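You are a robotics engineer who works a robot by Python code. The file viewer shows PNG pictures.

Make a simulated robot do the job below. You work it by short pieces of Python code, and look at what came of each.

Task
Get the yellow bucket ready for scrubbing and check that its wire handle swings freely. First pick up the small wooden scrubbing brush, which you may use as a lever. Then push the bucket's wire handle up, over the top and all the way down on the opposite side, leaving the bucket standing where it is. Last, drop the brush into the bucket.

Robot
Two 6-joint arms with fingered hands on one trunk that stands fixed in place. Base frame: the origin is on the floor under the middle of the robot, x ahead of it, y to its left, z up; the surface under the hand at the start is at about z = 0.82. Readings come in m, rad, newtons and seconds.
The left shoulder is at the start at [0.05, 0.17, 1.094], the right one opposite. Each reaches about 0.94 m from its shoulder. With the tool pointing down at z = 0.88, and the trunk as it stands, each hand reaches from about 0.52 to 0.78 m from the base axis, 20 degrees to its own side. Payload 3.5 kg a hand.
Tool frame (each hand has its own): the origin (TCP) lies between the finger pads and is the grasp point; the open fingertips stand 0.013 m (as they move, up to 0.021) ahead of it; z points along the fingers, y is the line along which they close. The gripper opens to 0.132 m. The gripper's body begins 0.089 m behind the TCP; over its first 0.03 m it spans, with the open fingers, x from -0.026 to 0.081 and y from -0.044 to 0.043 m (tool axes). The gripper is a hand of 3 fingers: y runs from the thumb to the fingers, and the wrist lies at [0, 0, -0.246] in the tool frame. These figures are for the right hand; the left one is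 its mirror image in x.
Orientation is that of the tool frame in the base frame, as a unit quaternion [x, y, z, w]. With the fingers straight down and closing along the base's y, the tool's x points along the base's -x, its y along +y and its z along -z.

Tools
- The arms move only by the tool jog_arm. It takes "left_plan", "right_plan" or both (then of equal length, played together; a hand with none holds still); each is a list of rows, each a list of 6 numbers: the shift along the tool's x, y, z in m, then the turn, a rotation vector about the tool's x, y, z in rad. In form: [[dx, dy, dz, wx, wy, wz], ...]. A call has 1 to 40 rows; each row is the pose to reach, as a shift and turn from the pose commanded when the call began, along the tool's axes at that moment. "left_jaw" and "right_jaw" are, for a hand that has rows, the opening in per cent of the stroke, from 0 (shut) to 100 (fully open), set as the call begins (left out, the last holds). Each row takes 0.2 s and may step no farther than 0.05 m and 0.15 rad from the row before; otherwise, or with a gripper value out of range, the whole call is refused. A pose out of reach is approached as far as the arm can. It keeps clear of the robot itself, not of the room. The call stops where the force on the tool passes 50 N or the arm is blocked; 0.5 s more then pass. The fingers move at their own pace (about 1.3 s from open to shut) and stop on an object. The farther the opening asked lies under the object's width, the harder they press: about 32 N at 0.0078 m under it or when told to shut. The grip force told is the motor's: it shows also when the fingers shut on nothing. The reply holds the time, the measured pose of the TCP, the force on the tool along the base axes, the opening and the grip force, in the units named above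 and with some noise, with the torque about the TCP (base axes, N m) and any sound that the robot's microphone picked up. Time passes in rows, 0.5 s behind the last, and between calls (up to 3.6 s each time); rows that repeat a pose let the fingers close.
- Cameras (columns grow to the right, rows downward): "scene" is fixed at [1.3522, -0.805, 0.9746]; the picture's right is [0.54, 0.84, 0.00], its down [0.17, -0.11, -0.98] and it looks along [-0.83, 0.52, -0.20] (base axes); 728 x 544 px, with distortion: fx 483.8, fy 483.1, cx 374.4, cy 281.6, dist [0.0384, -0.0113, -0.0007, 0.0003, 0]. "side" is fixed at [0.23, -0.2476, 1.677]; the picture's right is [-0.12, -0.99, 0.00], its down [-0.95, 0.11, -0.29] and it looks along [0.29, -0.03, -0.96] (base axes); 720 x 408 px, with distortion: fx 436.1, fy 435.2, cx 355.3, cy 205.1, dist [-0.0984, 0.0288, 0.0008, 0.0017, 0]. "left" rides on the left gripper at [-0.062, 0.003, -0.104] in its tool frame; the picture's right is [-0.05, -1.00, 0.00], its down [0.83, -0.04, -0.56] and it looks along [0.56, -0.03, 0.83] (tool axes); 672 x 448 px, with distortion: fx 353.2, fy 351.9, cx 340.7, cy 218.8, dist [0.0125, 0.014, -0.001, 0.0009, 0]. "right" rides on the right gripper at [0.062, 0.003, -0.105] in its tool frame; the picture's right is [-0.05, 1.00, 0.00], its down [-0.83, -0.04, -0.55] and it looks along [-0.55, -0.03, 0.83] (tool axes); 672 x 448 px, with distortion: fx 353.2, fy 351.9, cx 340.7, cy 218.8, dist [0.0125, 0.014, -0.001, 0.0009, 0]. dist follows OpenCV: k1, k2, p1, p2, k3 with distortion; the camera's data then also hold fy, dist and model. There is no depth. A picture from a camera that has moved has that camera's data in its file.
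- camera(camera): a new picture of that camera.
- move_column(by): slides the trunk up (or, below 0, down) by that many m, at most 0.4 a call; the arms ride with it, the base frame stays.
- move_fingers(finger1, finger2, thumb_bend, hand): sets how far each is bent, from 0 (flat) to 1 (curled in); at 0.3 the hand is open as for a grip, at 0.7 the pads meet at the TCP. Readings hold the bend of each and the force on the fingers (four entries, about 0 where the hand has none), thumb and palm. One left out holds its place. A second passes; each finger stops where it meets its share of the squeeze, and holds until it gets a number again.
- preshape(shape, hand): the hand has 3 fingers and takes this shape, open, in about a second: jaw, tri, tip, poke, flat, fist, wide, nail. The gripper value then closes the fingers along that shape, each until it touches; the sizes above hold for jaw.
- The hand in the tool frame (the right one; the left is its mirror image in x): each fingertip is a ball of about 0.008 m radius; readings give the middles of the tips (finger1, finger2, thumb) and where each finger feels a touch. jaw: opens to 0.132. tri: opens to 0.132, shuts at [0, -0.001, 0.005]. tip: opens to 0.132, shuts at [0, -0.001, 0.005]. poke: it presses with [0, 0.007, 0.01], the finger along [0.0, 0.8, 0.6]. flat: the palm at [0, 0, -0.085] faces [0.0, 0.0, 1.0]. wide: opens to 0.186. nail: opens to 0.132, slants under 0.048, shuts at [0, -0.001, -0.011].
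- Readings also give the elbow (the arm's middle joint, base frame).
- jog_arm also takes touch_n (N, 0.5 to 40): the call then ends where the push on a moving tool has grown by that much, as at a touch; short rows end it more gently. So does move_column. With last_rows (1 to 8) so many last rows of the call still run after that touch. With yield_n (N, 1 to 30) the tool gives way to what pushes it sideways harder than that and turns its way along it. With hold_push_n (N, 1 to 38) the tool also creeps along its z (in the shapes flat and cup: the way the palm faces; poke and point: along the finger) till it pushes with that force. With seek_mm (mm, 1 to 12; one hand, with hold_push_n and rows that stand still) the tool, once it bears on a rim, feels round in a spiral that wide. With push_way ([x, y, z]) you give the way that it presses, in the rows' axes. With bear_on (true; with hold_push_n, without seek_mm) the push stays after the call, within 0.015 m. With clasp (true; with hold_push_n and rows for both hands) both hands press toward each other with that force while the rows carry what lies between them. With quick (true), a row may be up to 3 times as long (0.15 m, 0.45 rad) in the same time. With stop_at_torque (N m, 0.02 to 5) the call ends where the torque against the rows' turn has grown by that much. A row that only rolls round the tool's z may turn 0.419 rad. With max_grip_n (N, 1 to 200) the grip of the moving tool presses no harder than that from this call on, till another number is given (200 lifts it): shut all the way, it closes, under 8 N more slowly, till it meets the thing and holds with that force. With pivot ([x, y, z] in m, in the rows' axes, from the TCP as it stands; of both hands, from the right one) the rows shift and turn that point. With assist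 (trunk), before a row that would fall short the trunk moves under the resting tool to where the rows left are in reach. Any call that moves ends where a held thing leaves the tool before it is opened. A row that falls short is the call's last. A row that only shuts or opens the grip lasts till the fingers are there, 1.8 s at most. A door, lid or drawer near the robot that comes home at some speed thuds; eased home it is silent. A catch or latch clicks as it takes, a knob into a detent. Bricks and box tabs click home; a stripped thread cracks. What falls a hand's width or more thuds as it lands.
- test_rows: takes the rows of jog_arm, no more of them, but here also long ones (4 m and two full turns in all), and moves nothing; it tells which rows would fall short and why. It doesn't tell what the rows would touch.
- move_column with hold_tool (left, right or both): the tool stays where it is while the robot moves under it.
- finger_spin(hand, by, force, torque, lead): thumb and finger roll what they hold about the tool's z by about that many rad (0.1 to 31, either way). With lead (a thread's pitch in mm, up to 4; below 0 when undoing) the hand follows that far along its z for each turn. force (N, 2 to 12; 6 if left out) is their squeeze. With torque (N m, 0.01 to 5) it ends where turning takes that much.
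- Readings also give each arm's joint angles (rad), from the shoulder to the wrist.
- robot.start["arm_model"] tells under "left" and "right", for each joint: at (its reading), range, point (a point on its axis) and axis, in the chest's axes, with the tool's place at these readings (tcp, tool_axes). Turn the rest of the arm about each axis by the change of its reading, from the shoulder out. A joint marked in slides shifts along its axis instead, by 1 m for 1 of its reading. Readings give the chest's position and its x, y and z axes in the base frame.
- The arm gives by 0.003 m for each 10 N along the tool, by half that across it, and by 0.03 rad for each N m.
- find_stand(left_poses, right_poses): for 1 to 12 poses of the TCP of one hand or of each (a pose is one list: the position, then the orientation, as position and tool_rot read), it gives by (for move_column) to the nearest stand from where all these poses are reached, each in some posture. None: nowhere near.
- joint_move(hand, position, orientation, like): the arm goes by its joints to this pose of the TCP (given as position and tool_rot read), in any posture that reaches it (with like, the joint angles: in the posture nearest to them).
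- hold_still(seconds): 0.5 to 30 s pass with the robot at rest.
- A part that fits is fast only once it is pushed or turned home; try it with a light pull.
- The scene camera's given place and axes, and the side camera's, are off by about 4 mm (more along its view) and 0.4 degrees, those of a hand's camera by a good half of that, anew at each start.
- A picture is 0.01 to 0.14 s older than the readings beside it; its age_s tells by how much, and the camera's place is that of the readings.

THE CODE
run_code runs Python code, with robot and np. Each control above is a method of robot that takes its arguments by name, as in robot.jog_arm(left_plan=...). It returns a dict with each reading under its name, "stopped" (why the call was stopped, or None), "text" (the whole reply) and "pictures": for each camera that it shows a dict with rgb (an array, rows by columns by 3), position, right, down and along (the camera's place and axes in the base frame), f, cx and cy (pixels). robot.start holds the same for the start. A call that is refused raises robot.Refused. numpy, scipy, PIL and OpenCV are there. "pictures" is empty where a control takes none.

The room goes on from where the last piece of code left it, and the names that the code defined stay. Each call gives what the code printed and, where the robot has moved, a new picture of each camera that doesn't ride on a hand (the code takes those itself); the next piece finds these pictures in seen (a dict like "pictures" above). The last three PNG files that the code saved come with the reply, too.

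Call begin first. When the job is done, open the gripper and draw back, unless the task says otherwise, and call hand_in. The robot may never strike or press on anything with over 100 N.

Request:
begin()

```text
The code runs in /workdir/runs/start0.
t: 0.0
left_position: [0.6362, 0.0851, 1.0301]
left_tool_rot: [0.001, 1.0, 0.0, 0.0]
left_wrist_force: [0.2, 0.0, -0.2]
left_ft_torque: [0.0, -0.01, -0.04]
left_width: 0.1319
left_gripper_force: 0.1
left_shape: jaw
left_bend: [0.3, 0.3, 0.3]
left_finger forces: [0.0, 0.1, 0.0, 0.0, 0.0, 0.0]
left_fingertips: [[-0.0119, 0.0735, 0.0051], [0.0116, 0.074, 0.0054], [-0.0002, -0.0751, 0.0041]]
left_joint angles: [-0.143, 1.873, 0.0, 0.199, 0.0, -1.873, 1.714]
left_elbow: [0.5412, 0.1015, 1.2463]
right_position: [0.3446, -0.623, 1.0967]
right_tool_rot: [0.0, 1.0, 0.0, 0.0]
right_wrist_force: [0.0, 0.3, 0.0]
right_ft_torque: [0.01, 0.02, -0.02]
right_width: 0.1318
right_gripper_force: 0.0
right_shape: jaw
right_bend: [0.3, 0.3, 0.3]
right_finger forces: [0.0, 0.1, 0.1, 0.0, 0.0, 0.0]
right_fingertips: [[0.0129, 0.0735, 0.0046], [-0.0122, 0.0739, 0.0039], [0.0005, -0.0749, 0.0038]]
right_joint angles: [0.997, 2.007, 0.0, 0.175, 0.0, -2.005, -2.567]
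right_elbow: [0.2929, -0.5479, 1.3015]
trunk travel left (down, up): [-0.579, 0.131]
chest position: [0.0005, -0.0011, 1.0936]
chest axes: [[1.0, 0.0, -0.0008], [0.0, 1.0, 0.0007], [0.0008, -0.0007, 1.0]]
at 0 s; pictures: scene, side
```

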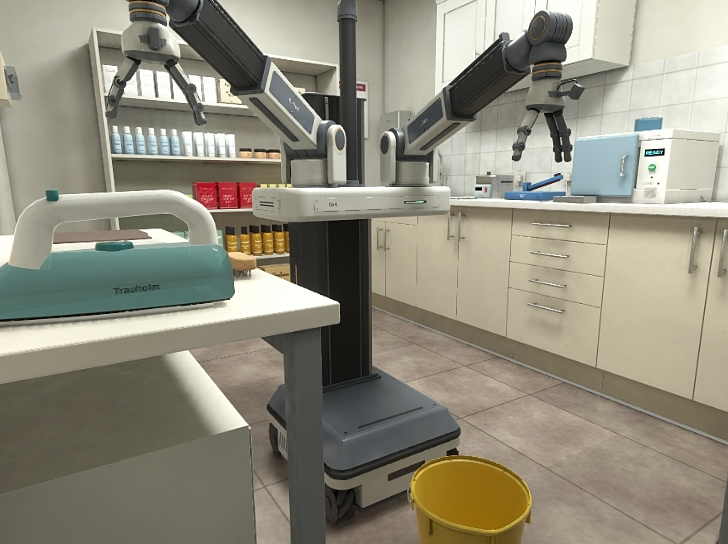

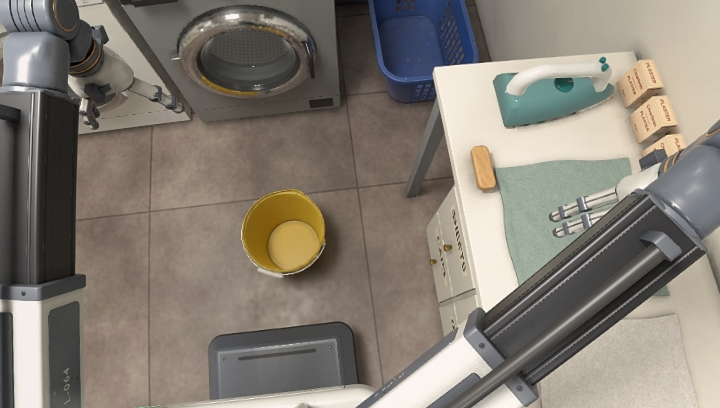

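```python
import numpy as np, cv2, json
from PIL import Image
from scipy.spatial.transform import Rotation as Rot
print(robot.start.keys())
for k,v in robot.start.items():
    if k not in('pictures','text'): print(k,v)
P=robot.start['pictures']
for k,v in P.items():
    print(k,{a:b for a,b in v.items() if a!='rgb'})
def crop(p,box,s,name):
    im=Image.fromarray(p['rgb']).crop(box)
    im=im.resize((im.width*s,im.height*s),Image.LANCZOS); im.save(name)
crop(P['side'],(220,170,350,300),7,'a.png')
l=robot.camera(camera='left'); r=robot.camera(camera='right')
Image.fromarray(l['pictures']['left']['rgb']).save('l.png')
Image.fromarray(r['pictures']['right']['rgb']).save('r.png')
print({a:b for a,b in r['pictures']['right'].items() if a!='rgb'})
```

```text
dict_keys(['stopped', 'text', 't', 'left_position', 'left_tool_rot', 'left_wrist_force', 'left_ft_torque', 'left_width', 'left_gripper_force', 'left_shape', 'left_bend', 'left_finger forces', 'left_fingertips', 'left_joint angles', 'left_elbow', 'right_position', 'right_tool_rot', 'right_wrist_force', 'right_ft_torque', 'right_width', 'right_gripper_force', 'right_shape', 'right_bend', 'right_finger forces', 'right_fingertips', 'right_joint angles', 'right_elbow', 'trunk travel left (down, up)', 'chest position', 'chest axes', 'pictures', 'arm_model'])
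stopped None
t 0.0
left_position [0.6362, 0.0851, 1.0301]
left_tool_rot [0.001, 1.0, 0.0, 0.0]
left_wrist_force [0.2, 0.0, -0.2]
left_ft_torque [0.0, -0.01, -0.04]
left_width 0.1319
left_gripper_force 0.1
left_shape jaw
left_bend [0.3, 0.3, 0.3]
left_finger forces [0.0, 0.1, 0.0, 0.0, 0.0, 0.0]
left_fingertips [[-0.0119, 0.0735, 0.0051], [0.0116, 0.074, 0.0054], [-0.0002, -0.0751, 0.0041]]
left_joint angles [-0.143, 1.873, 0.0, 0.199, 0.0, -1.873, 1.714]
left_elbow [0.5412, 0.1015, 1.2463]
right_position [0.3446, -0.623, 1.0967]
right_tool_rot [0.0, 1.0, 0.0, 0.0]
right_wrist_force [0.0, 0.3, 0.0]
right_ft_torque [0.01, 0.02, -0.02]
right_width 0.1318
right_gripper_force 0.0
right_shape jaw
right_bend [0.3, 0.3, 0.3]
right_finger forces [0.0, 0.1, 0.1, 0.0, 0.0, 0.0]
right_fingertips [[0.0129, 0.0735, 0.0046], [-0.0122, 0.0739, 0.0039], [0.0005, -0.0749, 0.0038]]
right_joint angles [0.997, 2.007, 0.0, 0.175, 0.0, -2.005, -2.567]
right_elbow [0.2929, -0.5479, 1.3015]
trunk travel left (down, up) [-0.579, 0.131]
chest position [0.0005, -0.0011, 1.0936]
chest axes [[1.0, 0.0, -0.0008], [0.0, 1.0, 0.0007], [0.0008, -0.0007, 1.0]]
arm_model {'left': {'at': [-0.14312, 1.87204, 0.0, 0.19827, 0.0, -1.87204, 1.71391], 'range': [[-1.8675, 1.8675], [0.66323, 2.40855], [0.0, 0.0], [0.0, 0.27925], [-2.86234, 2.86234], [-2.00713, 2.00713], [-3.00197, 3.00197]], 'point': [[0.0492, 0.1706, -0.1293], [0.0491, 0.1707, 0.0007], [0.3326, 0.1299, 0.0899], [0.5389, 0.1003, 0.1549], [0.5389, 0.1003, 0.1549], [0.6334, 0.0867, 0.1846], [0.6334, 0.0866, 0.1196]], 'axis': [[-0.0008, 0.0007, 1.0], [-0.1426, -0.9898, 0.0006], [0.0, 0.0, 0.0], [0.945, -0.136, 0.2975], [-0.945, 0.136, -0.2975], [-0.1426, -0.9898, 0.0005], [-0.0008, 0.0006, 1.0]], 'slides': [False, False, False, True, False, False, False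], 'tcp': [0.6336, 0.0865, -0.0617], 'tool_axes': [[-1.0, 0.0, -0.0008], [0.0, 1.0, -0.0006], [0.0008, -0.0006, -1.0]]}, 'right': {'at': [0.99606, 2.00626, 0.0, 0.17488, 0.0, -2.00608, -2.56686], 'range': [[-1.8675, 1.8675], [0.66323, 2.40855], [0.0, 0.0], [0.0, 0.27925], [-2.86234, 2.86234], [-2.00713, 2.00713], [-3.00197, 3.00197]], 'point': [[0.0492, -0.1694, -0.1291], [0.0491, -0.1693, 0.0009], [0.1969, -0.3975, 0.1277], [0.2929, -0.5457, 0.2101], [0.2929, -0.5457, 0.2101], [0.3422, -0.6218, 0.2524], [0.3422, -0.6219, 0.1874]], 'axis': [[0.0008, -0.0007, -1.0], [-0.8393, -0.5436, -0.0003], [0.0, 0.0, 0.0], [0.4925, -0.7607, 0.4228], [0.4925, -0.7607, 0.4228], [-0.8393, -0.5436, -0.0002], [0.0008, -0.0008, -1.0]], 'slides': [False, False, False, True, False, False, False], 'tcp': [0.3424, -0.622, 0.0061], 'tool_axes': [[-1.0, 0.0001, -0.0008], [0.0001, 1.0, -0.0008], [0.0008, -0.0008, -1.0]]}}
scene {'position': array([ 1.3522, -0.805 ,  0.9746]), 'right': array([0.5357, 0.8444, 0.    ]), 'down': array([ 0.1717, -0.1089, -0.9791]), 'along': array([-0.8268,  0.5245, -0.2034]), 'f': 483.8, 'cx': 374.4, 'cy': 281.6, 'fy': 483.1, 'dist': array([ 0.0384, -0.0113, -0.0007,  0.0003,  0.    ]), 'model': 'radial', 'age_s': 0.053}
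right {'position': array([ 0.282 , -0.6215,  1.2015]), 'right': array([5.160e-02, 9.986e-01, 8.000e-04]), 'down': array([ 0.8312, -0.0433,  0.5543]), 'along': array([ 0.5536, -0.0279, -0.8324]), 'f': 353.2, 'cx': 340.7, 'cy': 218.8, 'fy': 351.9, 'dist': array([ 0.0125,  0.014 , -0.001 ,  0.0009,  0.    ]), 'model': 'radial', 'age_s': 0.026}
left {'position': array([0.6978, 0.0875, 1.1327]), 'right': array([ 0.0518, -0.9986, -0.0011]), 'down': array([-0.8296, -0.0437,  0.5567]), 'along': array([-0.5559, -0.0279, -0.8307]), 'f': 353.2, 'cx': 340.7, 'cy': 218.8, 'fy': 351.9, 'dist': array([ 0.0125,  0.014 , -0.001 ,  0.0009,  0.    ]), 'model': 'radial', 'age_s': 0.039}
side {'position': array([ 0.23  , -0.2476,  1.677 ]), 'right': array([-0.1189, -0.9929,  0.    ]), 'down': array([-0.9497,  0.1138, -0.2919]), 'along': array([ 0.2898, -0.0347, -0.9565]), 'f': 436.1, 'cx': 355.3, 'cy': 205.1, 'fy': 435.2, 'dist': array([-0.0984,  0.0288,  0.0008,  0.0017,  0.    ]), 'model': 'radial', 'age_s': 0.027}
{'position': array([ 0.282 , -0.6215,  1.2015]), 'right': array([5.160e-02, 9.986e-01, 8.000e-04]), 'down': array([ 0.8312, -0.0433,  0.5543]), 'along': array([ 0.5536, -0.0279, -0.8324]), 'f': 353.2, 'cx': 340.7, 'cy': 218.8, 'fy': 351.9, 'dist': array([ 0.0125,  0.014 , -0.001 ,  0.0009,  0.    ]), 'model': 'radial', 'age_s': 0.026}
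at 0 s; pictures: a.png, l.png, r.png
```

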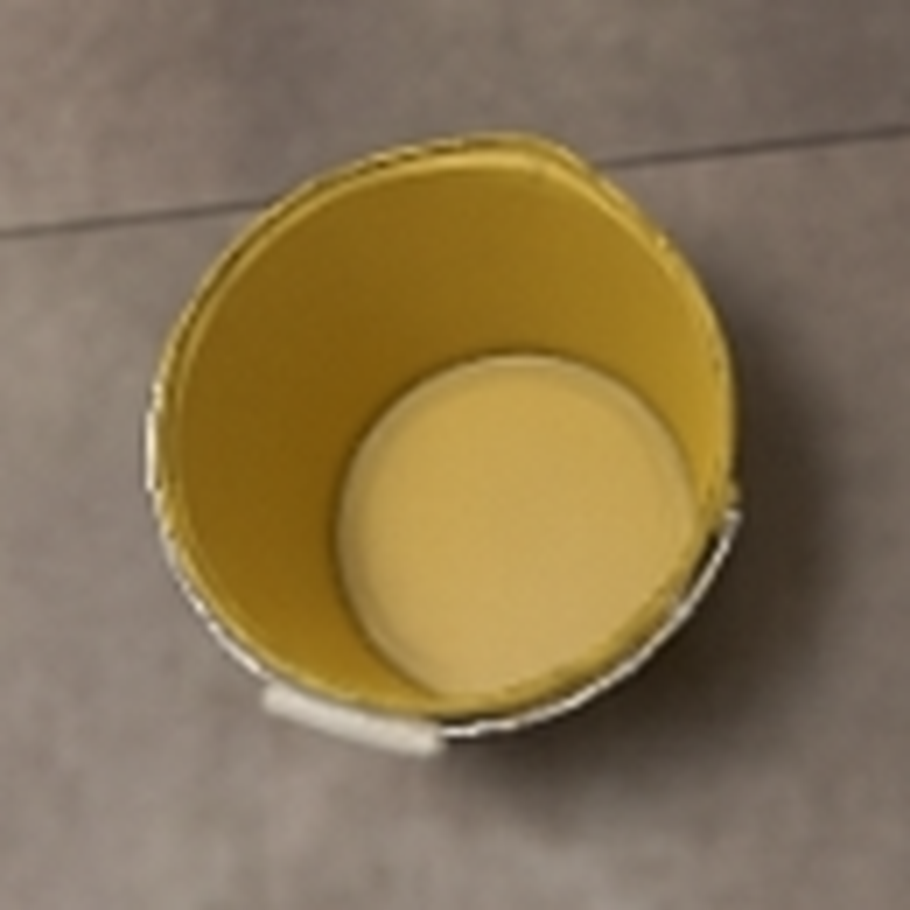

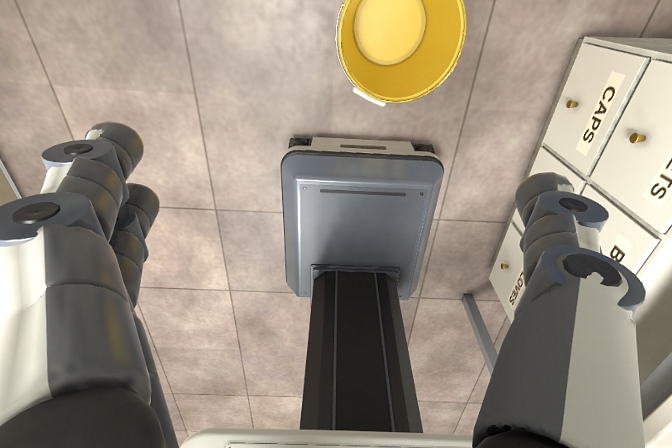

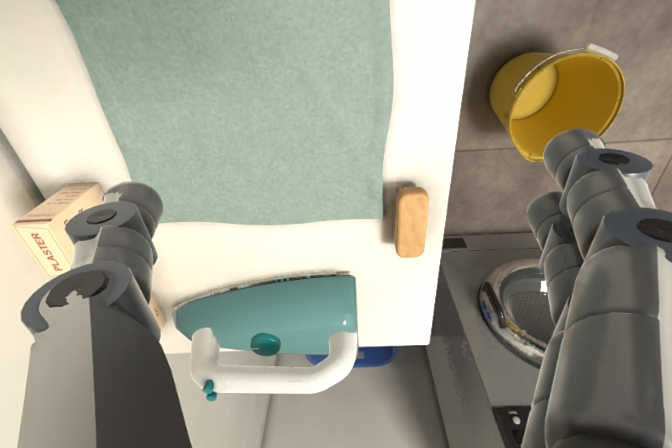

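```python
def K(p): return np.array([[p['f'],0,p['cx']],[0,p.get('fy',p['f']),p['cy']],[0,0,1]])
def RC(p):
    R=np.array([p['right'],p['down'],p['along']],float)
    return R
def ray(p,uv):
    n=cv2.undistortPoints(np.array([[uv]],float),K(p),np.array(p['dist'],float))[0,0]
    d=RC(p).T@np.array([n[0],n[1],1]); return np.array(p['position'],float),d/np.linalg.norm(d)
def proj(p,X):
    X=np.atleast_2d(np.array(X,float))
    c=(X-np.array(p['position']))@RC(p).T
    uv,_=cv2.projectPoints(c,np.zeros(3),np.zeros(3),K(p),np.array(p['dist'],float))
    return uv[:,0]
def onz(p,uv,z):
    o,d=ray(p,uv); return o+d*(z-o[2])/d[2]
def tri(*obs):
    A=np.zeros((3,3));b=np.zeros(3)
    rs=[ray(p,uv) for p,uv in obs]
    for o,d in rs:
        M=np.eye(3)-np.outer(d,d);A+=M;b+=M@o
    X=np.linalg.solve(A,b)
    return X,[float(np.linalg.norm(np.cross(X-o,d))) for o,d in rs]
L0=l['pictures']['left'];R0=r['pictures']['right'];S0=P['side'];C0=P['scene']
crop(C0,(395,440,545,544),6,'a.png')
crop(L0,(320,0,480,120),6,'b.png')
crop(R0,(480,30,640,180),6,'c.png')
```

```text
at 0 s; pictures: a.png, b.png, c.png
```

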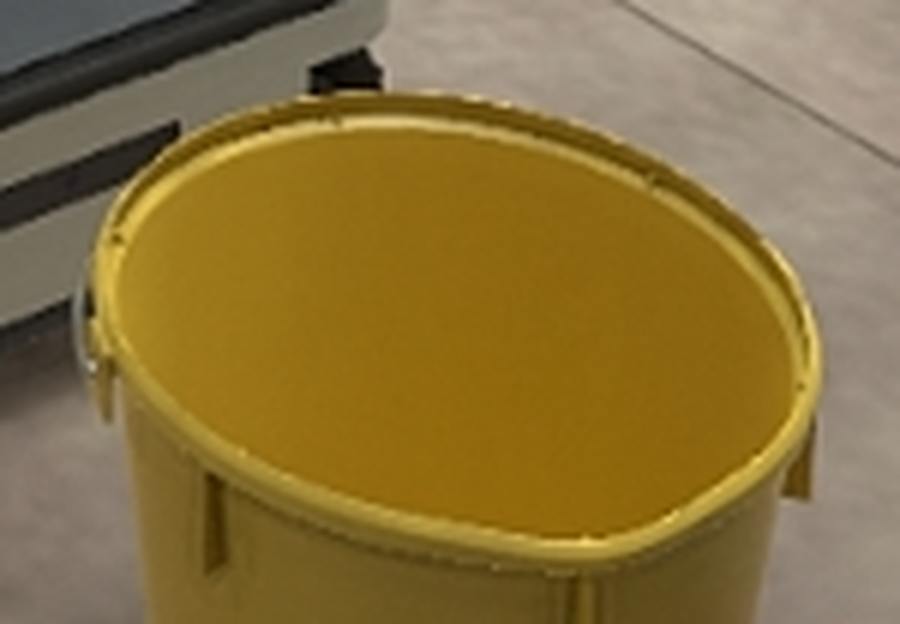

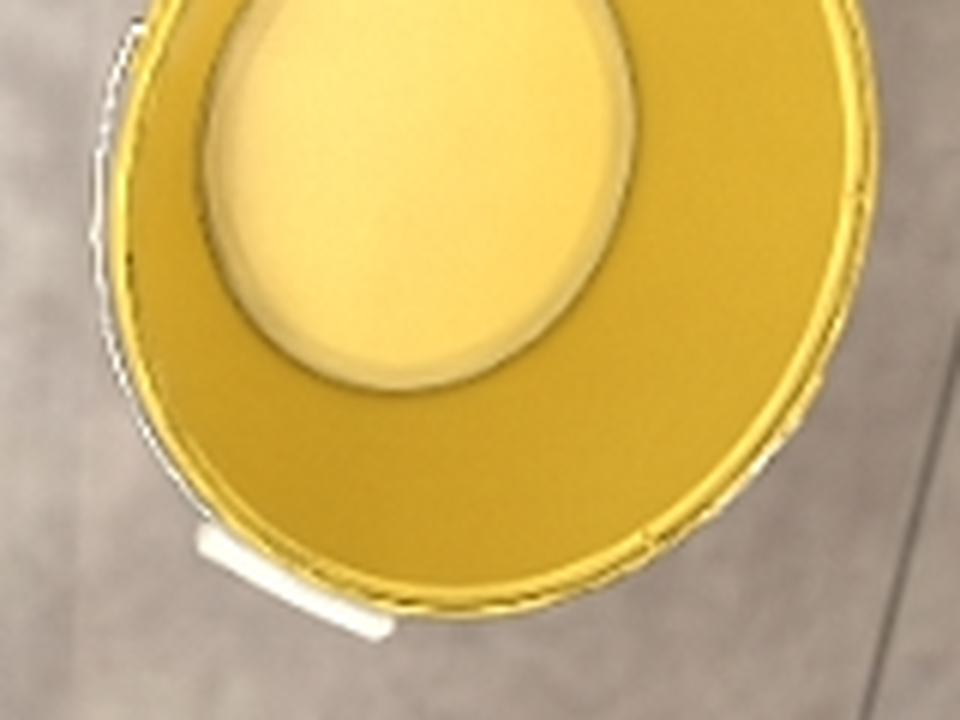

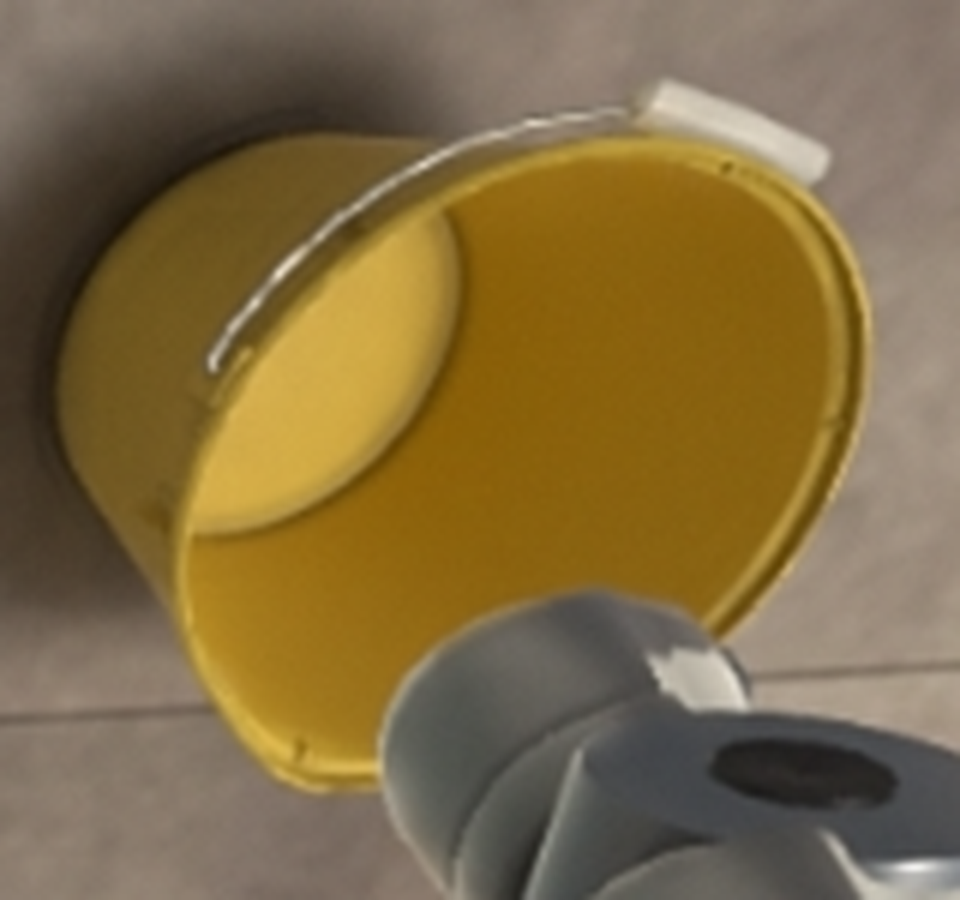

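```python
def cp(box,s,x,y): return (box[0]+(x+.5)/s-.5, box[1]+(y+.5)/s-.5)
bs=(220,170);bl=(320,0);br=(480,30);bc=(395,440)
gA=tri((S0,cp(bs,7,268,697)),(L0,cp(bl,6,203,540)),(R0,cp(br,6,822,170)))
gB=tri((S0,cp(bs,7,442,745)),(L0,cp(bl,6,388,630)),(R0,cp(br,6,650,100)))
print(gA,gB)
pR=tri((S0,cp(bs,7,735,512)),(R0,cp(br,6,212,370)),(C0,cp(bc,6,92,370)))
print('pivot right',pR)
pL=tri((S0,cp(bs,7,152,410)),(L0,cp(bl,6,140,25)))
print('pivot left?',pL)
# rim fit
from scipy.optimize import least_squares
rim={ 'S':(S0,[cp(bs,7,*a) for a in [(160,400),(215,270),(310,185),(690,275),(732,400),(700,560),(600,660),(430,715),(270,665),(190,565)]]),
'L':(L0,[cp(bl,6,*a) for a in [(112,220),(135,370),(220,515),(460,618),(620,572),(760,468),(850,310),(878,150),(860,20)]]),
'R':(R0,[cp(br,6,*a) for a in [(175,560),(210,420),(330,270),(450,180),(620,138),(760,165),(850,250),(872,350),(840,490),(750,620)]]),
'C':(C0,[cp(bc,6,*a) for a in [(92,290),(130,190),(250,112),(400,92),(560,120),(700,190),(800,290),(822,370),(190,450),(330,512)]])}
def res(x):
    o=[]
    for p,pts in rim.values():
        for uv in pts:
            X=onz(p,uv,x[2]); o.append(np.hypot(X[0]-x[0],X[1]-x[1])-x[3])
    return o
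s=least_squares(res,[.55,-.05,.25,.13]);print(s.x,np.round(s.fun,3))
crop(S0,(450,125,520,205),10,'a.png')
crop(R0,(370,170,450,270),9,'b.png')
crop(C0,(200,235,280,295),10,'c.png')
```

```text
(array([0.48101006, 0.04748549, 0.24336585]), [0.0010994488773132392, 0.0017924933893802533, 0.0027311707298492724]) (array([ 0.44913304, -0.03211573,  0.24493331]), [0.0014438642323829772, 0.0018186202783813654, 0.0029324654049824933])
pivot right (array([ 0.54304724, -0.18375051,  0.23956344]), [0.003915828673587603, 0.005682626669383077, 0.008608408608038853])
pivot left? (array([0.64732658, 0.09312494, 0.20828494]), [0.014337894445194349, 0.014337894445194288])
[ 0.59978469 -0.04963925  0.25357523  0.14089906] [ 0.002  0.003  0.004 -0.003 -0.004 -0.003 -0.006 -0.003 -0.001 -0.002
 -0.002 -0.003 -0.002 -0.    -0.002  0.001  0.001  0.    -0.001 -0.007
 -0.005 -0.004  0.001  0.001  0.002  0.006  0.007  0.009  0.008  0.009
  0.005  0.004  0.001 -0.004 -0.01  -0.009 -0.007  0.012  0.005]
at 0 s; pictures: a.png, b.png, c.png
```

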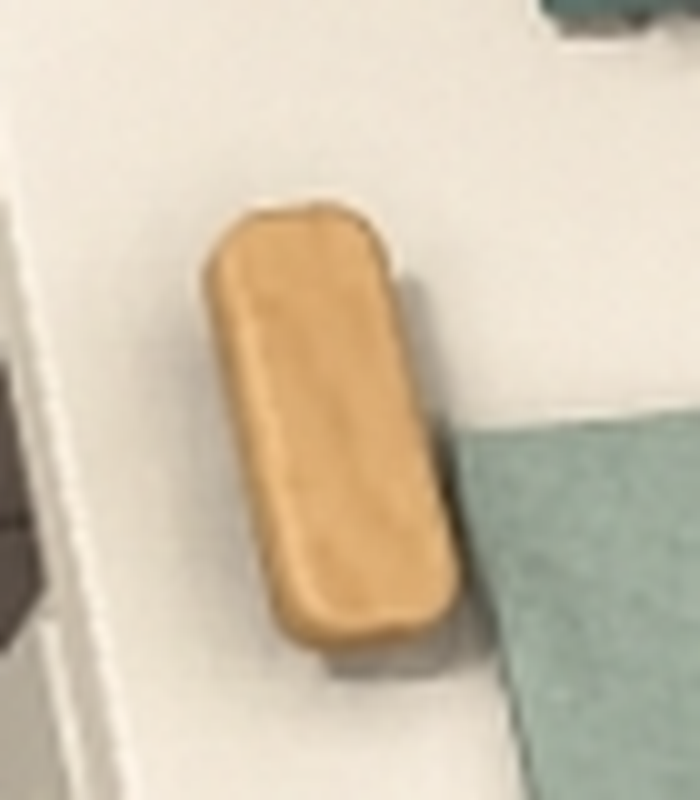

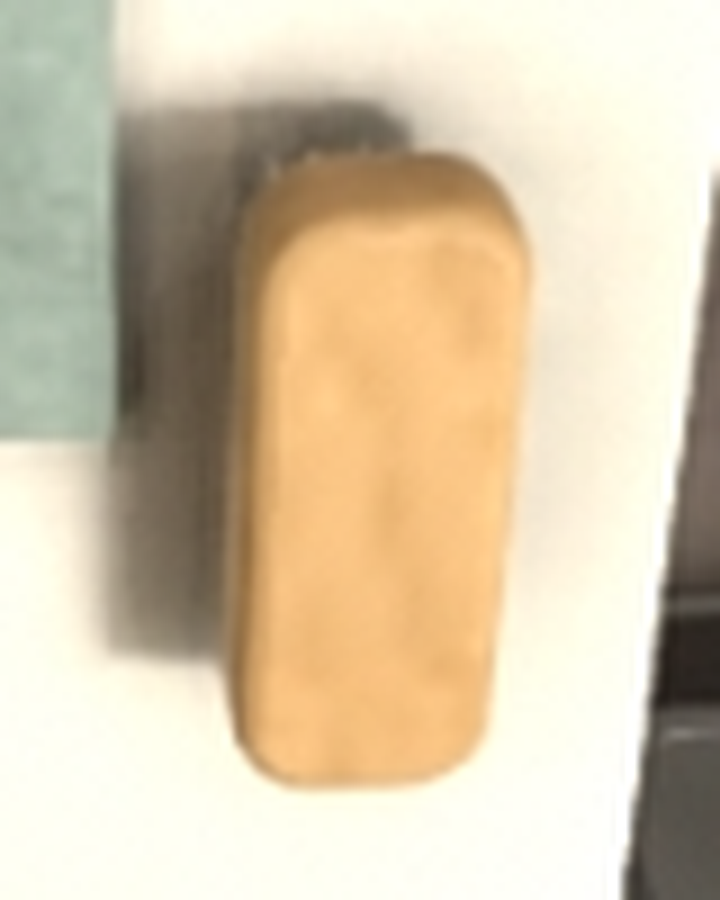

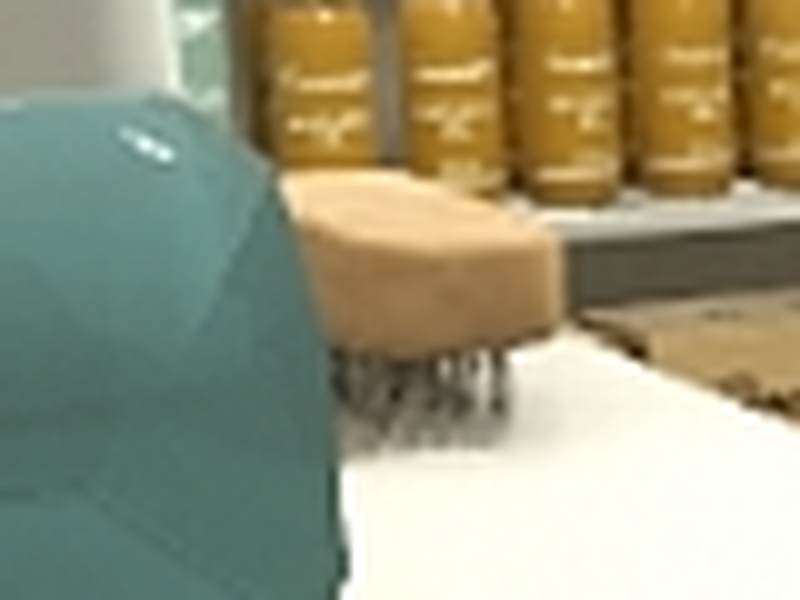

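```python
b1=(450,125);b2=(370,170);b3=(200,235)
far=tri((S0,cp(b1,10,300,208)),(R0,cp(b2,9,365,785)),(C0,cp(b3,10,480,245)))
near=tri((S0,cp(b1,10,375,622)),(R0,cp(b2,9,400,215)))
print(far,near)
print('cloth corner',tri((S0,cp(b1,10,460,432)),(R0,cp(b2,9,115,440))))
print('table corner',tri((S0,(434,68)),(R0,(429,344)),(C0,(339,304))))
for z in(0.85,0.855,0.86):
    print(z,[np.round(onz(R0,cp(b2,9,*a),z),4) for a in [(365,785),(400,215),(262,480),(518,480)]])
    print(z,[np.round(onz(S0,cp(b1,10,*a),z),4) for a in [(300,208),(375,622),(420,410),(255,430)]])
print('iron',onz(R0,(355,275),0.83),onz(S0,(505,127),0.83))
```

```text
(array([ 0.57783897, -0.55240472,  0.85021439]), [0.0024598947531467063, 0.0051435648012111, 0.00716318155452643]) (array([ 0.48780715, -0.54768319,  0.84706815]), [0.0007231206714007511, 0.0007231206714009235])
cloth corner (array([ 0.53344071, -0.58156242,  0.82801412]), [0.0007821090620317833, 0.0007821090620319766])
table corner (array([ 0.79836095, -0.50175626,  0.81641475]), [0.002880321751048582, 0.005182451350104526, 0.007628644377620659])
0.85 [array([ 0.5793, -0.5471,  0.85  ]), array([ 0.4853, -0.5481,  0.85  ]), array([ 0.5254, -0.5639,  0.85  ]), array([ 0.5271, -0.5297,  0.85  ])]
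0.85 [array([ 0.5796, -0.5507,  0.85  ]), array([ 0.4876, -0.547 ,  0.85  ]), array([ 0.532 , -0.5661,  0.85  ]), array([ 0.5316, -0.531 ,  0.85  ])]
0.855 [array([ 0.5751, -0.5482,  0.855 ]), array([ 0.4825, -0.5491,  0.855 ]), array([ 0.5219, -0.5647,  0.855 ]), array([ 0.5237, -0.531 ,  0.855 ])]
0.855 [array([ 0.5775, -0.5489,  0.855 ]), array([ 0.486 , -0.5452,  0.855 ]), array([ 0.5302, -0.5642,  0.855 ]), array([ 0.5297, -0.5293,  0.855 ])]
0.86 [array([ 0.5709, -0.5492,  0.86  ]), array([ 0.4796, -0.5502,  0.86  ]), array([ 0.5184, -0.5655,  0.86  ]), array([ 0.5202, -0.5324,  0.86  ])]
0.86 [array([ 0.5754, -0.547 ,  0.86  ]), array([ 0.4845, -0.5434,  0.86  ]), array([ 0.5284, -0.5623,  0.86  ]), array([ 0.5279, -0.5276,  0.86  ])]
iron [ 0.62583387 -0.61871011  0.83      ] [ 0.62506441 -0.62328329  0.83      ]
at 0 s; pictures: none, as the robot has not moved
```

```python
last=robot.hold_still(seconds=0.5)
def pose(h,r=None):
    r=r or last
    return np.array(r[h+'_position'],float),Rot.from_quat(r[h+'_tool_rot'])
def rows_for(h,way,step=0.03,astep=0.1):
    p0,R0_=pose(h); rows=[]; pp,Rp=p0,R0_
    for p,R in way:
        p=np.array(p,float); R=Rp if R is None else R
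        dv=(Rp.inv()*R).as_rotvec()
        n=max(1,int(np.ceil(max(np.linalg.norm(p-pp)/step,np.linalg.norm(dv)/astep))))
        for i in range(1,n+1):
            pi=pp+(p-pp)*i/n; Ri=Rp*Rot.from_rotvec(dv*i/n)
            rows.append([float(x) for x in np.r_[R0_.inv().apply(pi-p0),(R0_.inv()*Ri).as_rotvec()]])
        pp,Rp=p,R
    return rows
def show(h,r=None):
    r=r or last
    print('t',r['t'],'stop',r['stopped'],h,r[h+'_position'],r[h+'_tool_rot'],'F',r[h+'_wrist_force'],'T',r[h+'_ft_torque'],'w',r[h+'_width'],'g',r[h+'_gripper_force'],'q',r[h+'_joint angles'],'chest',r['chest position'])
def go(h,way,step=0.03,astep=0.1,jaw=None,hold=0,**kw):
    global last
    rows=rows_for(h,way,step,astep); rows+= [rows[-1]]*hold
    a={h+'_plan':rows}
    if jaw is not None:a[h+'_jaw']=jaw
    last=robot.jog_arm(**a,**kw); show(h); return last
def test(h,way,step=0.5,astep=1):
    r=robot.test_rows(**{h+'_plan':rows_for(h,way,step,astep)}); print(r['text'])
def cam(c,name=None):
    p=robot.camera(camera=c)['pictures'][c]
    if name: Image.fromarray(p['rgb']).save(name)
    return p
DOWN=Rot.from_quat([0,1,0,0])
test('right',[((0.50,-0.548,1.0),DOWN),((0.50,-0.548,0.84),DOWN)])
go('right',[((0.47,-0.548,1.05),DOWN),((0.50,-0.548,0.95),DOWN)])
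R1=cam('right','r.png')
```

```text
every row is in reach
right fingertips at the last pose, as now bent (base frame): [[0.487, -0.474, 0.837], [0.511, -0.474, 0.837], [0.499, -0.623, 0.839]]
t 3.5 stop None right [0.4982, -0.5492, 0.9525] [0.001, 1.0, -0.001, 0.001] F [-1.3, 0.3, -0.4] T [0.01, -0.02, 0.01] w 0.1318 g 0.0 q [0.702, 1.751, 0.0, 0.175, 0.0, -1.745, -2.272] chest [0.0006, -0.001, 1.0936]
at 4 s; pictures: scene, side, r.png
```

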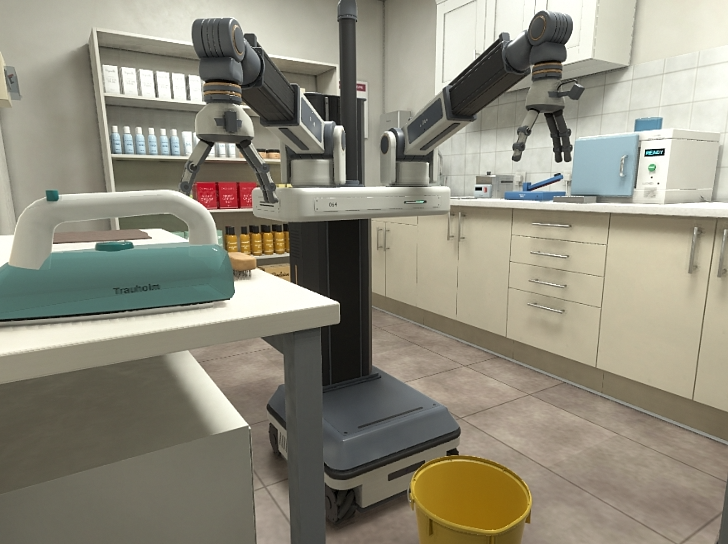

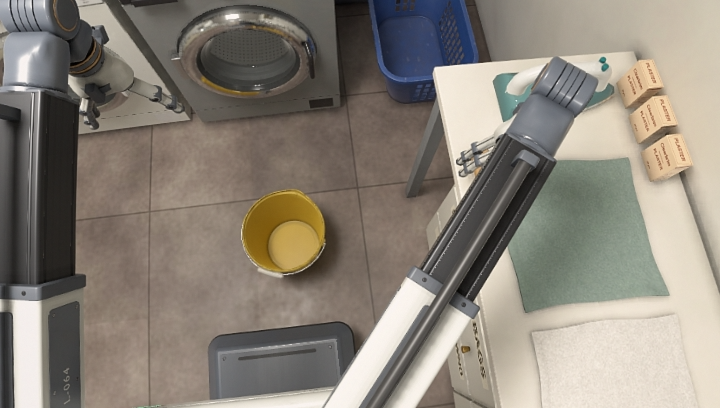

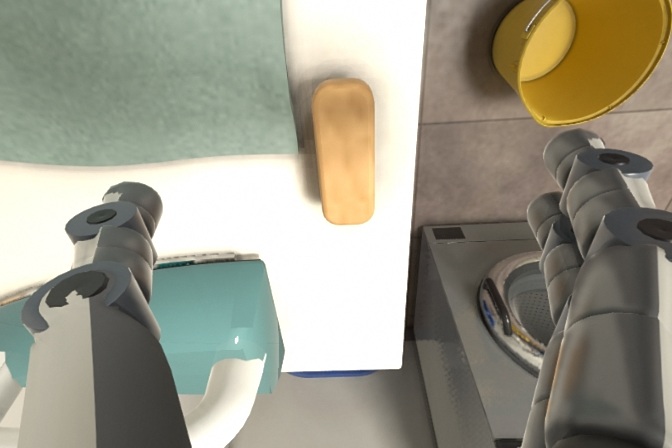

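```python
b4=(290,60);crop(R1,(290,60,400,240),5,'a.png')
print(tri((R1,(347.5,224)),(R0,cp(b2,9,365,785))))
print(tri((R1,(343,86)),(R0,cp(b2,9,400,215))))
print('cloth',tri((R1,(298,153)),(R0,cp(b2,9,115,440))))
print('table',tri((R1,(402,369)),(R0,(429,344))))
for z in(0.845,0.85,0.855):
    print(z,[np.round(onz(R1,a,z),4) for a in [(347.5,224),(343,86),(316,110),(374.5,110),(322,200),(374.5,200)]])
```

```text
(array([ 0.57571203, -0.54839444,  0.85505929]), [0.0005746934837203018, 0.0005746934837203906])
(array([ 0.48612313, -0.54757894,  0.84843181]), [0.00020879964333854784, 0.00020879964333862547])
cloth (array([ 0.5346511 , -0.58103764,  0.82522253]), [0.00017955185049106447, 0.00017955185049083912])
table (array([ 0.79826603, -0.49770765,  0.8218735 ]), [0.0011524010449553105, 0.001152401044955317])
0.845 [array([ 0.5833, -0.5488,  0.845 ]), array([ 0.4868, -0.5474,  0.845 ]), array([ 0.4997, -0.5641,  0.845 ]), array([ 0.5015, -0.5294,  0.845 ]), array([ 0.5621, -0.5657,  0.845 ]), array([ 0.5639, -0.5293,  0.845 ])]
0.85 [array([ 0.5798, -0.5488,  0.85  ]), array([ 0.4856, -0.5474,  0.85  ]), array([ 0.4982, -0.5637,  0.85  ]), array([ 0.4999, -0.5298,  0.85  ]), array([ 0.5591, -0.5652,  0.85  ]), array([ 0.5609, -0.5297,  0.85  ])]
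0.855 [array([ 0.5764, -0.5487,  0.855 ]), array([ 0.4844, -0.5473,  0.855 ]), array([ 0.4967, -0.5632,  0.855 ]), array([ 0.4984, -0.5302,  0.855 ]), array([ 0.5561, -0.5647,  0.855 ]), array([ 0.5579, -0.5301,  0.855 ])]
at 4 s; pictures: a.png
```

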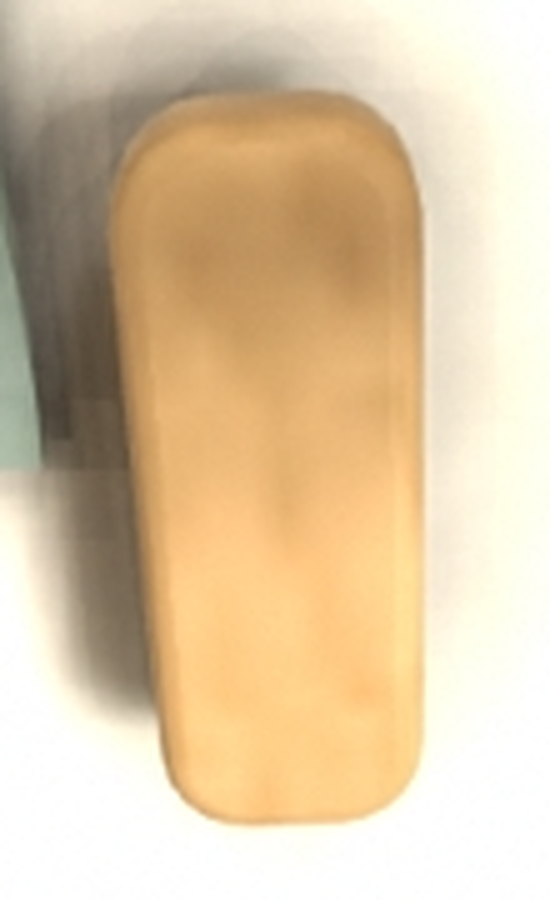

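```python
go('right',[((0.512,-0.5475,0.89),DOWN)],jaw=42,hold=3)
print(last['right_fingertips'])
R2=cam('right','r.png')
for z in(0.85,0.853):
    pass
go('right',[((0.512,-0.5475,0.857),DOWN)],step=0.01,touch_n=4)
print(last['right_fingertips'])
R3=cam('right','r2.png')
```

```text
t 5.2 stop None right [0.5124, -0.5463, 0.8909] [0.001, 1.0, -0.001, 0.001] F [-0.5, 0.1, -0.3] T [-0.03, -0.01, 0.03] w 0.058 g 1.9 q [0.682, 1.646, 0.0, 0.176, 0.0, -1.642, -2.251] chest [0.0007, -0.001, 1.0936]
[[0.0122, 0.036, 0.0054], [-0.0124, 0.0353, 0.0055], [-0.0008, -0.0392, 0.0038]]
t 7.0 stop None right [0.5115, -0.5474, 0.8563] [-0.002, 1.0, 0.0, -0.003] F [0.1, -0.4, -0.1] T [-0.04, -0.02, -0.01] w 0.0546 g 0.1 q [0.684, 1.588, 0.0, 0.176, -0.002, -1.59, -2.258] chest [0.0007, -0.0011, 1.0936]
[[0.0118, 0.0354, 0.0053], [-0.0123, 0.035, 0.005], [-0.0003, -0.0372, 0.0039]]
at 7 s; pictures: scene, side, r.png, r2.png
```

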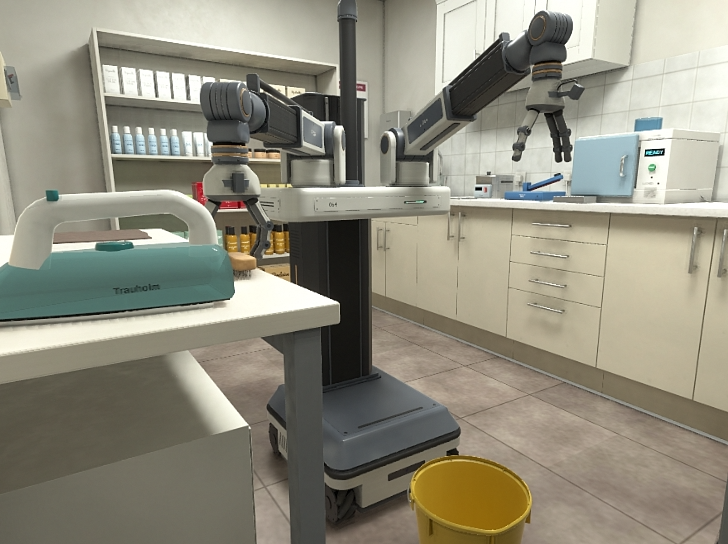

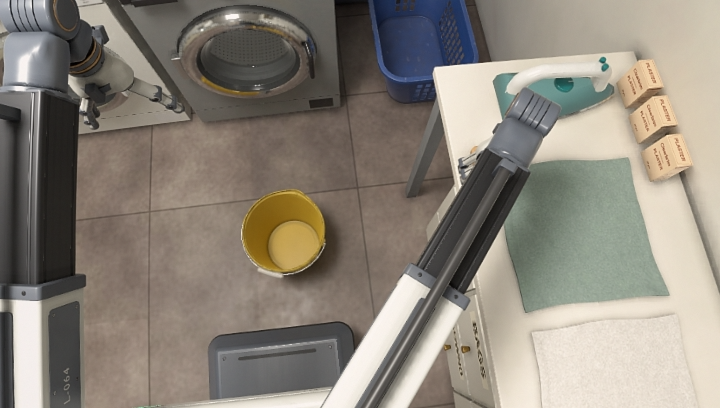

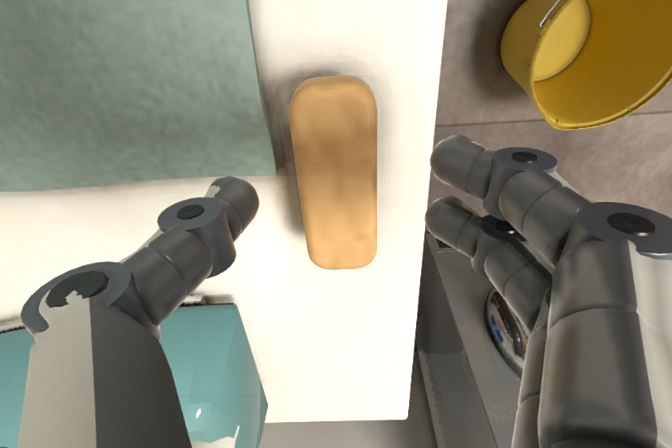

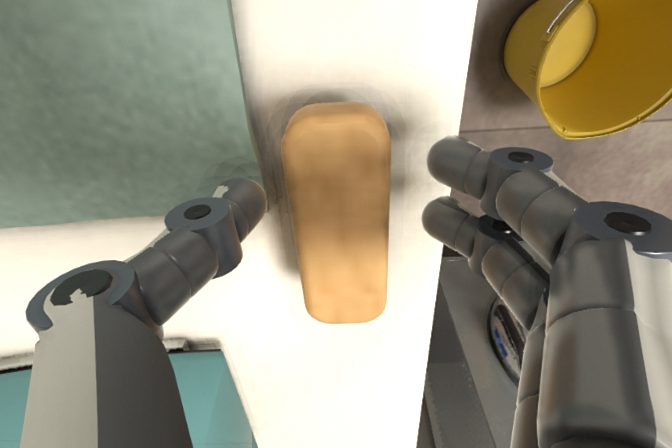

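```python
print(tri((R1,(347.5,224)),(R2,(342,268.5)),(R3,(345,323))))
print(tri((R1,(343,88)),(R2,(333,85)),(R3,(335,115))))
print(tri((R1,(343,78.5)),(R2,(333,75.5)),(R3,(335,102))))
print('cloth',tri((R1,(298,153)),(R2,(275,176))))
print('table',tri((R1,(402,369)),(R2,(408,419))))
for z in(0.85,0.853):
    print(z,[np.round(onz(R3,a,z),4) for a in [(345,323),(335,115),(283,160),(391,160),(303,290),(387,290)]])
crop(seen['scene'],(190,205,300,295),8,'a.png')
print(np.round(proj(seen['scene'],[[.578,-.5475,.853],[.578,-.5475,.837],[.578,-.5475,.822],[.5235,-.512,.851]]),1))
```

```text
(array([ 0.57595104, -0.54918726,  0.85538517]), [0.0005352998586484404, 0.0011255355184282927, 0.0005974408784826329])
(array([ 0.48515465, -0.54816077,  0.84990357]), [0.001693225862974247, 0.001500387115577719, 0.0006609224434883275])
(array([ 0.4803131 , -0.54785963,  0.85271422]), [0.0010110123998969692, 0.001126566911210081, 0.0006146713428800398])
cloth (array([ 0.5240657 , -0.57809685,  0.84868697]), [0.0009270242521395313, 0.0009270242521393228])
table (array([ 0.80514062, -0.49715437,  0.81855912]), [0.0010204229146128483, 0.0010204229146129715])
0.85 [array([ 0.5824, -0.5488,  0.85  ]), array([ 0.4846, -0.5478,  0.85  ]), array([ 0.4989, -0.5662,  0.85  ]), array([ 0.5008, -0.5298,  0.85  ]), array([ 0.5601, -0.5661,  0.85  ]), array([ 0.5619, -0.5297,  0.85  ])]
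0.853 [array([ 0.5788, -0.5487,  0.853 ]), array([ 0.4837, -0.5477,  0.853 ]), array([ 0.4976, -0.5656,  0.853 ]), array([ 0.4994, -0.5302,  0.853 ]), array([ 0.5571, -0.5655,  0.853 ]), array([ 0.5589, -0.5301,  0.853 ])]
[[254.8 256.2]
 [255.3 265.8]
 [255.8 274.6]
 [264.1 251.8]]
at 7 s; pictures: a.png
```

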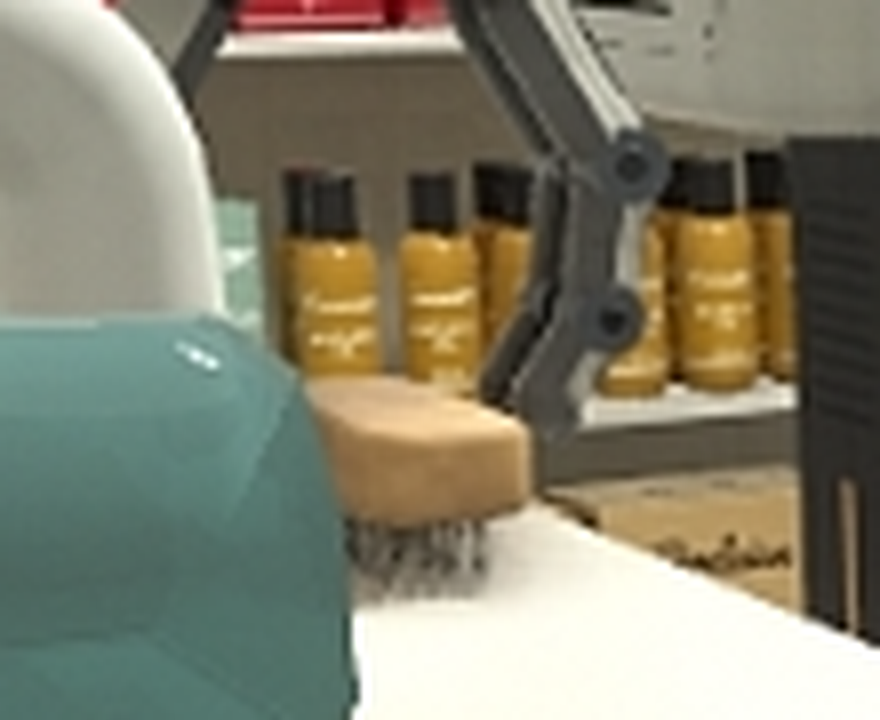

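```python
go('right',[((0.511,-0.5475,0.8495),DOWN)],step=0.005,touch_n=4)
last=robot.jog_arm(right_plan=[[0]*6]*6,right_jaw=0,max_grip_n=28);show('right');print(last['right_fingertips'],last['right_finger forces'])
R4=cam('right','r.png')
p,_=pose('right')
go('right',[(p+[0,0,0.02],None)],step=0.007)
go('right',[(p+[0,0,0.08],None)],step=0.02,hold=2)
print(last['right_fingertips'],last['right_finger forces'])
R5=cam('right','r2.png')
```

```text
t 7.8 stop None right [0.5119, -0.546, 0.8498] [-0.002, 1.0, 0.0, -0.003] F [-0.1, -0.4, 0.3] T [0.0, -0.01, 0.0] w 0.0546 g 0.0 q [0.684, 1.578, 0.0, 0.176, -0.002, -1.58, -2.258] chest [0.0007, -0.0011, 1.0936]
t 10.1 stop None right [0.512, -0.5461, 0.8496] [-0.002, 1.0, 0.0, -0.003] F [0.4, 0.3, 0.2] T [-0.01, -0.02, 0.0] w 0.0314 g 28.1 q [0.684, 1.576, 0.0, 0.176, -0.002, -1.58, -2.258] chest [0.0007, -0.0011, 1.0936]
[[0.0123, 0.0223, 0.0048], [-0.012, 0.0219, 0.0055], [0.0002, -0.0248, 0.0029]] [13.7, 13.7, 0.0, 0.1, 27.6, 0.0]
t 11.1 stop None right [0.5113, -0.5483, 0.8706] [-0.002, 1.0, 0.0, -0.003] F [0.6, -0.5, -0.6] T [-0.01, 0.03, 0.01] w 0.0314 g 28.1 q [0.686, 1.611, 0.0, 0.176, -0.002, -1.614, -2.26] chest [0.0007, -0.001, 1.0936]
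t 12.4 stop None right [0.5099, -0.5444, 0.9288] [-0.002, 1.0, 0.003, 0.005] F [-0.4, -0.1, -1.0] T [0.02, -0.01, 0.0] w 0.0314 g 28.5 q [0.686, 1.71, 0.0, 0.178, 0.009, -1.707, -2.26] chest [0.0007, -0.0011, 1.0936]
[[0.0123, 0.0223, 0.0048], [-0.012, 0.0219, 0.0055], [0.0002, -0.0248, 0.0029]] [13.7, 13.8, 0.0, 0.0, 27.5, 0.0]
at 12 s; pictures: scene, side, r.png, r2.png
```

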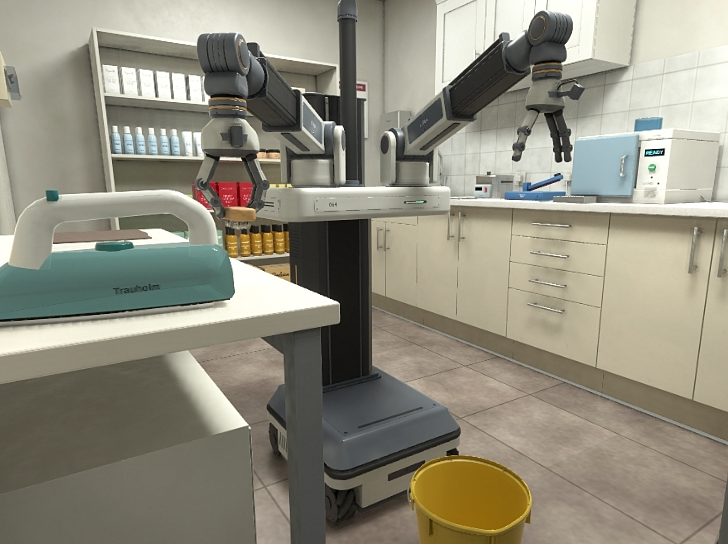

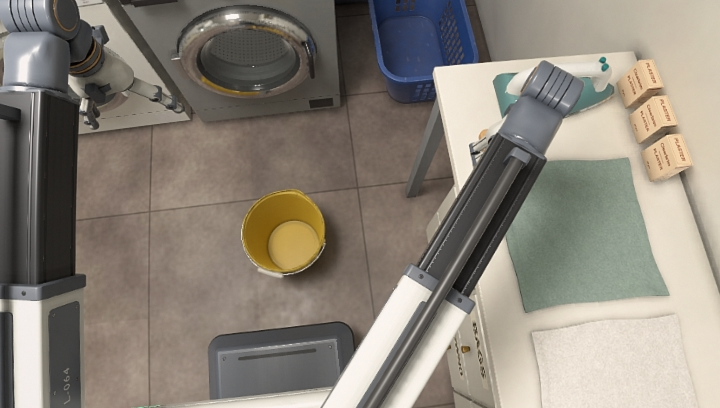

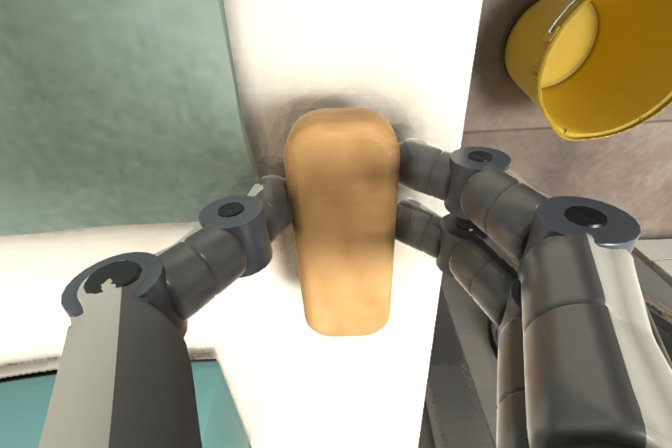

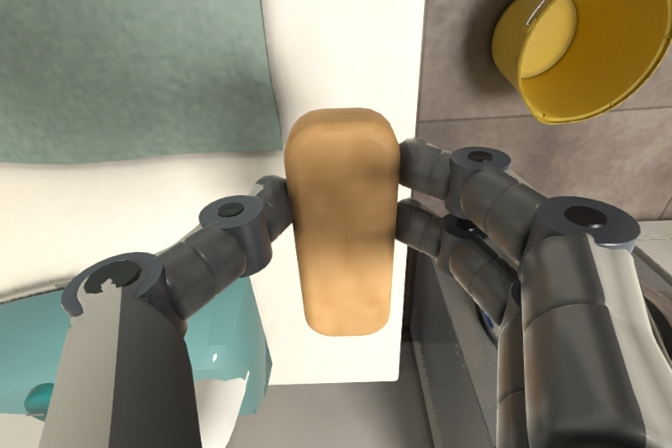

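```python
def yaw(deg,tilt=0): return Rot.from_euler('z',deg,degrees=True)*DOWN*Rot.from_euler('y',tilt,degrees=True)
wl=[((0.62,0.36,1.0),yaw(67))]
test('left',wl)
go('left',wl)
wr=[((0.52,-0.45,0.96),DOWN),((0.54,-0.12,0.96),yaw(-10))]
test('right',wr)
go('right',wr)
R6=cam('right','r.png');L1=cam('left','l.png')
```

```text
every row is in reach
left fingertips at the last pose, as now bent (base frame): [[0.554, 0.401, 0.995], [0.545, 0.378, 0.996], [0.687, 0.332, 0.997]]
t 16.0 stop None left [0.6171, 0.3593, 0.9995] [-0.551, 0.834, -0.001, 0.001] F [-0.2, 0.7, -0.2] T [0.02, 0.01, -0.01] w 0.1319 g 0.1 q [0.323, 1.822, 0.0, 0.195, 0.0, -1.819, 2.417] chest [0.0007, -0.0007, 1.0936]
every row is in reach
right fingertips at the last pose, as now bent (base frame): [[0.536, -0.097, 0.953], [0.559, -0.102, 0.953], [0.539, -0.146, 0.955]]
t 20.3 stop None right [0.546, -0.1216, 0.959] [0.088, 0.996, -0.003, -0.004] F [-0.6, 0.0, -0.6] T [0.02, 0.02, -0.02] w 0.0314 g 27.9 q [-0.099, 1.792, 0.0, 0.091, -0.005, -1.799, -1.295] chest [0.0008, 0.0001, 1.0933]
at 20 s; pictures: scene, side, r.png, l.png
```

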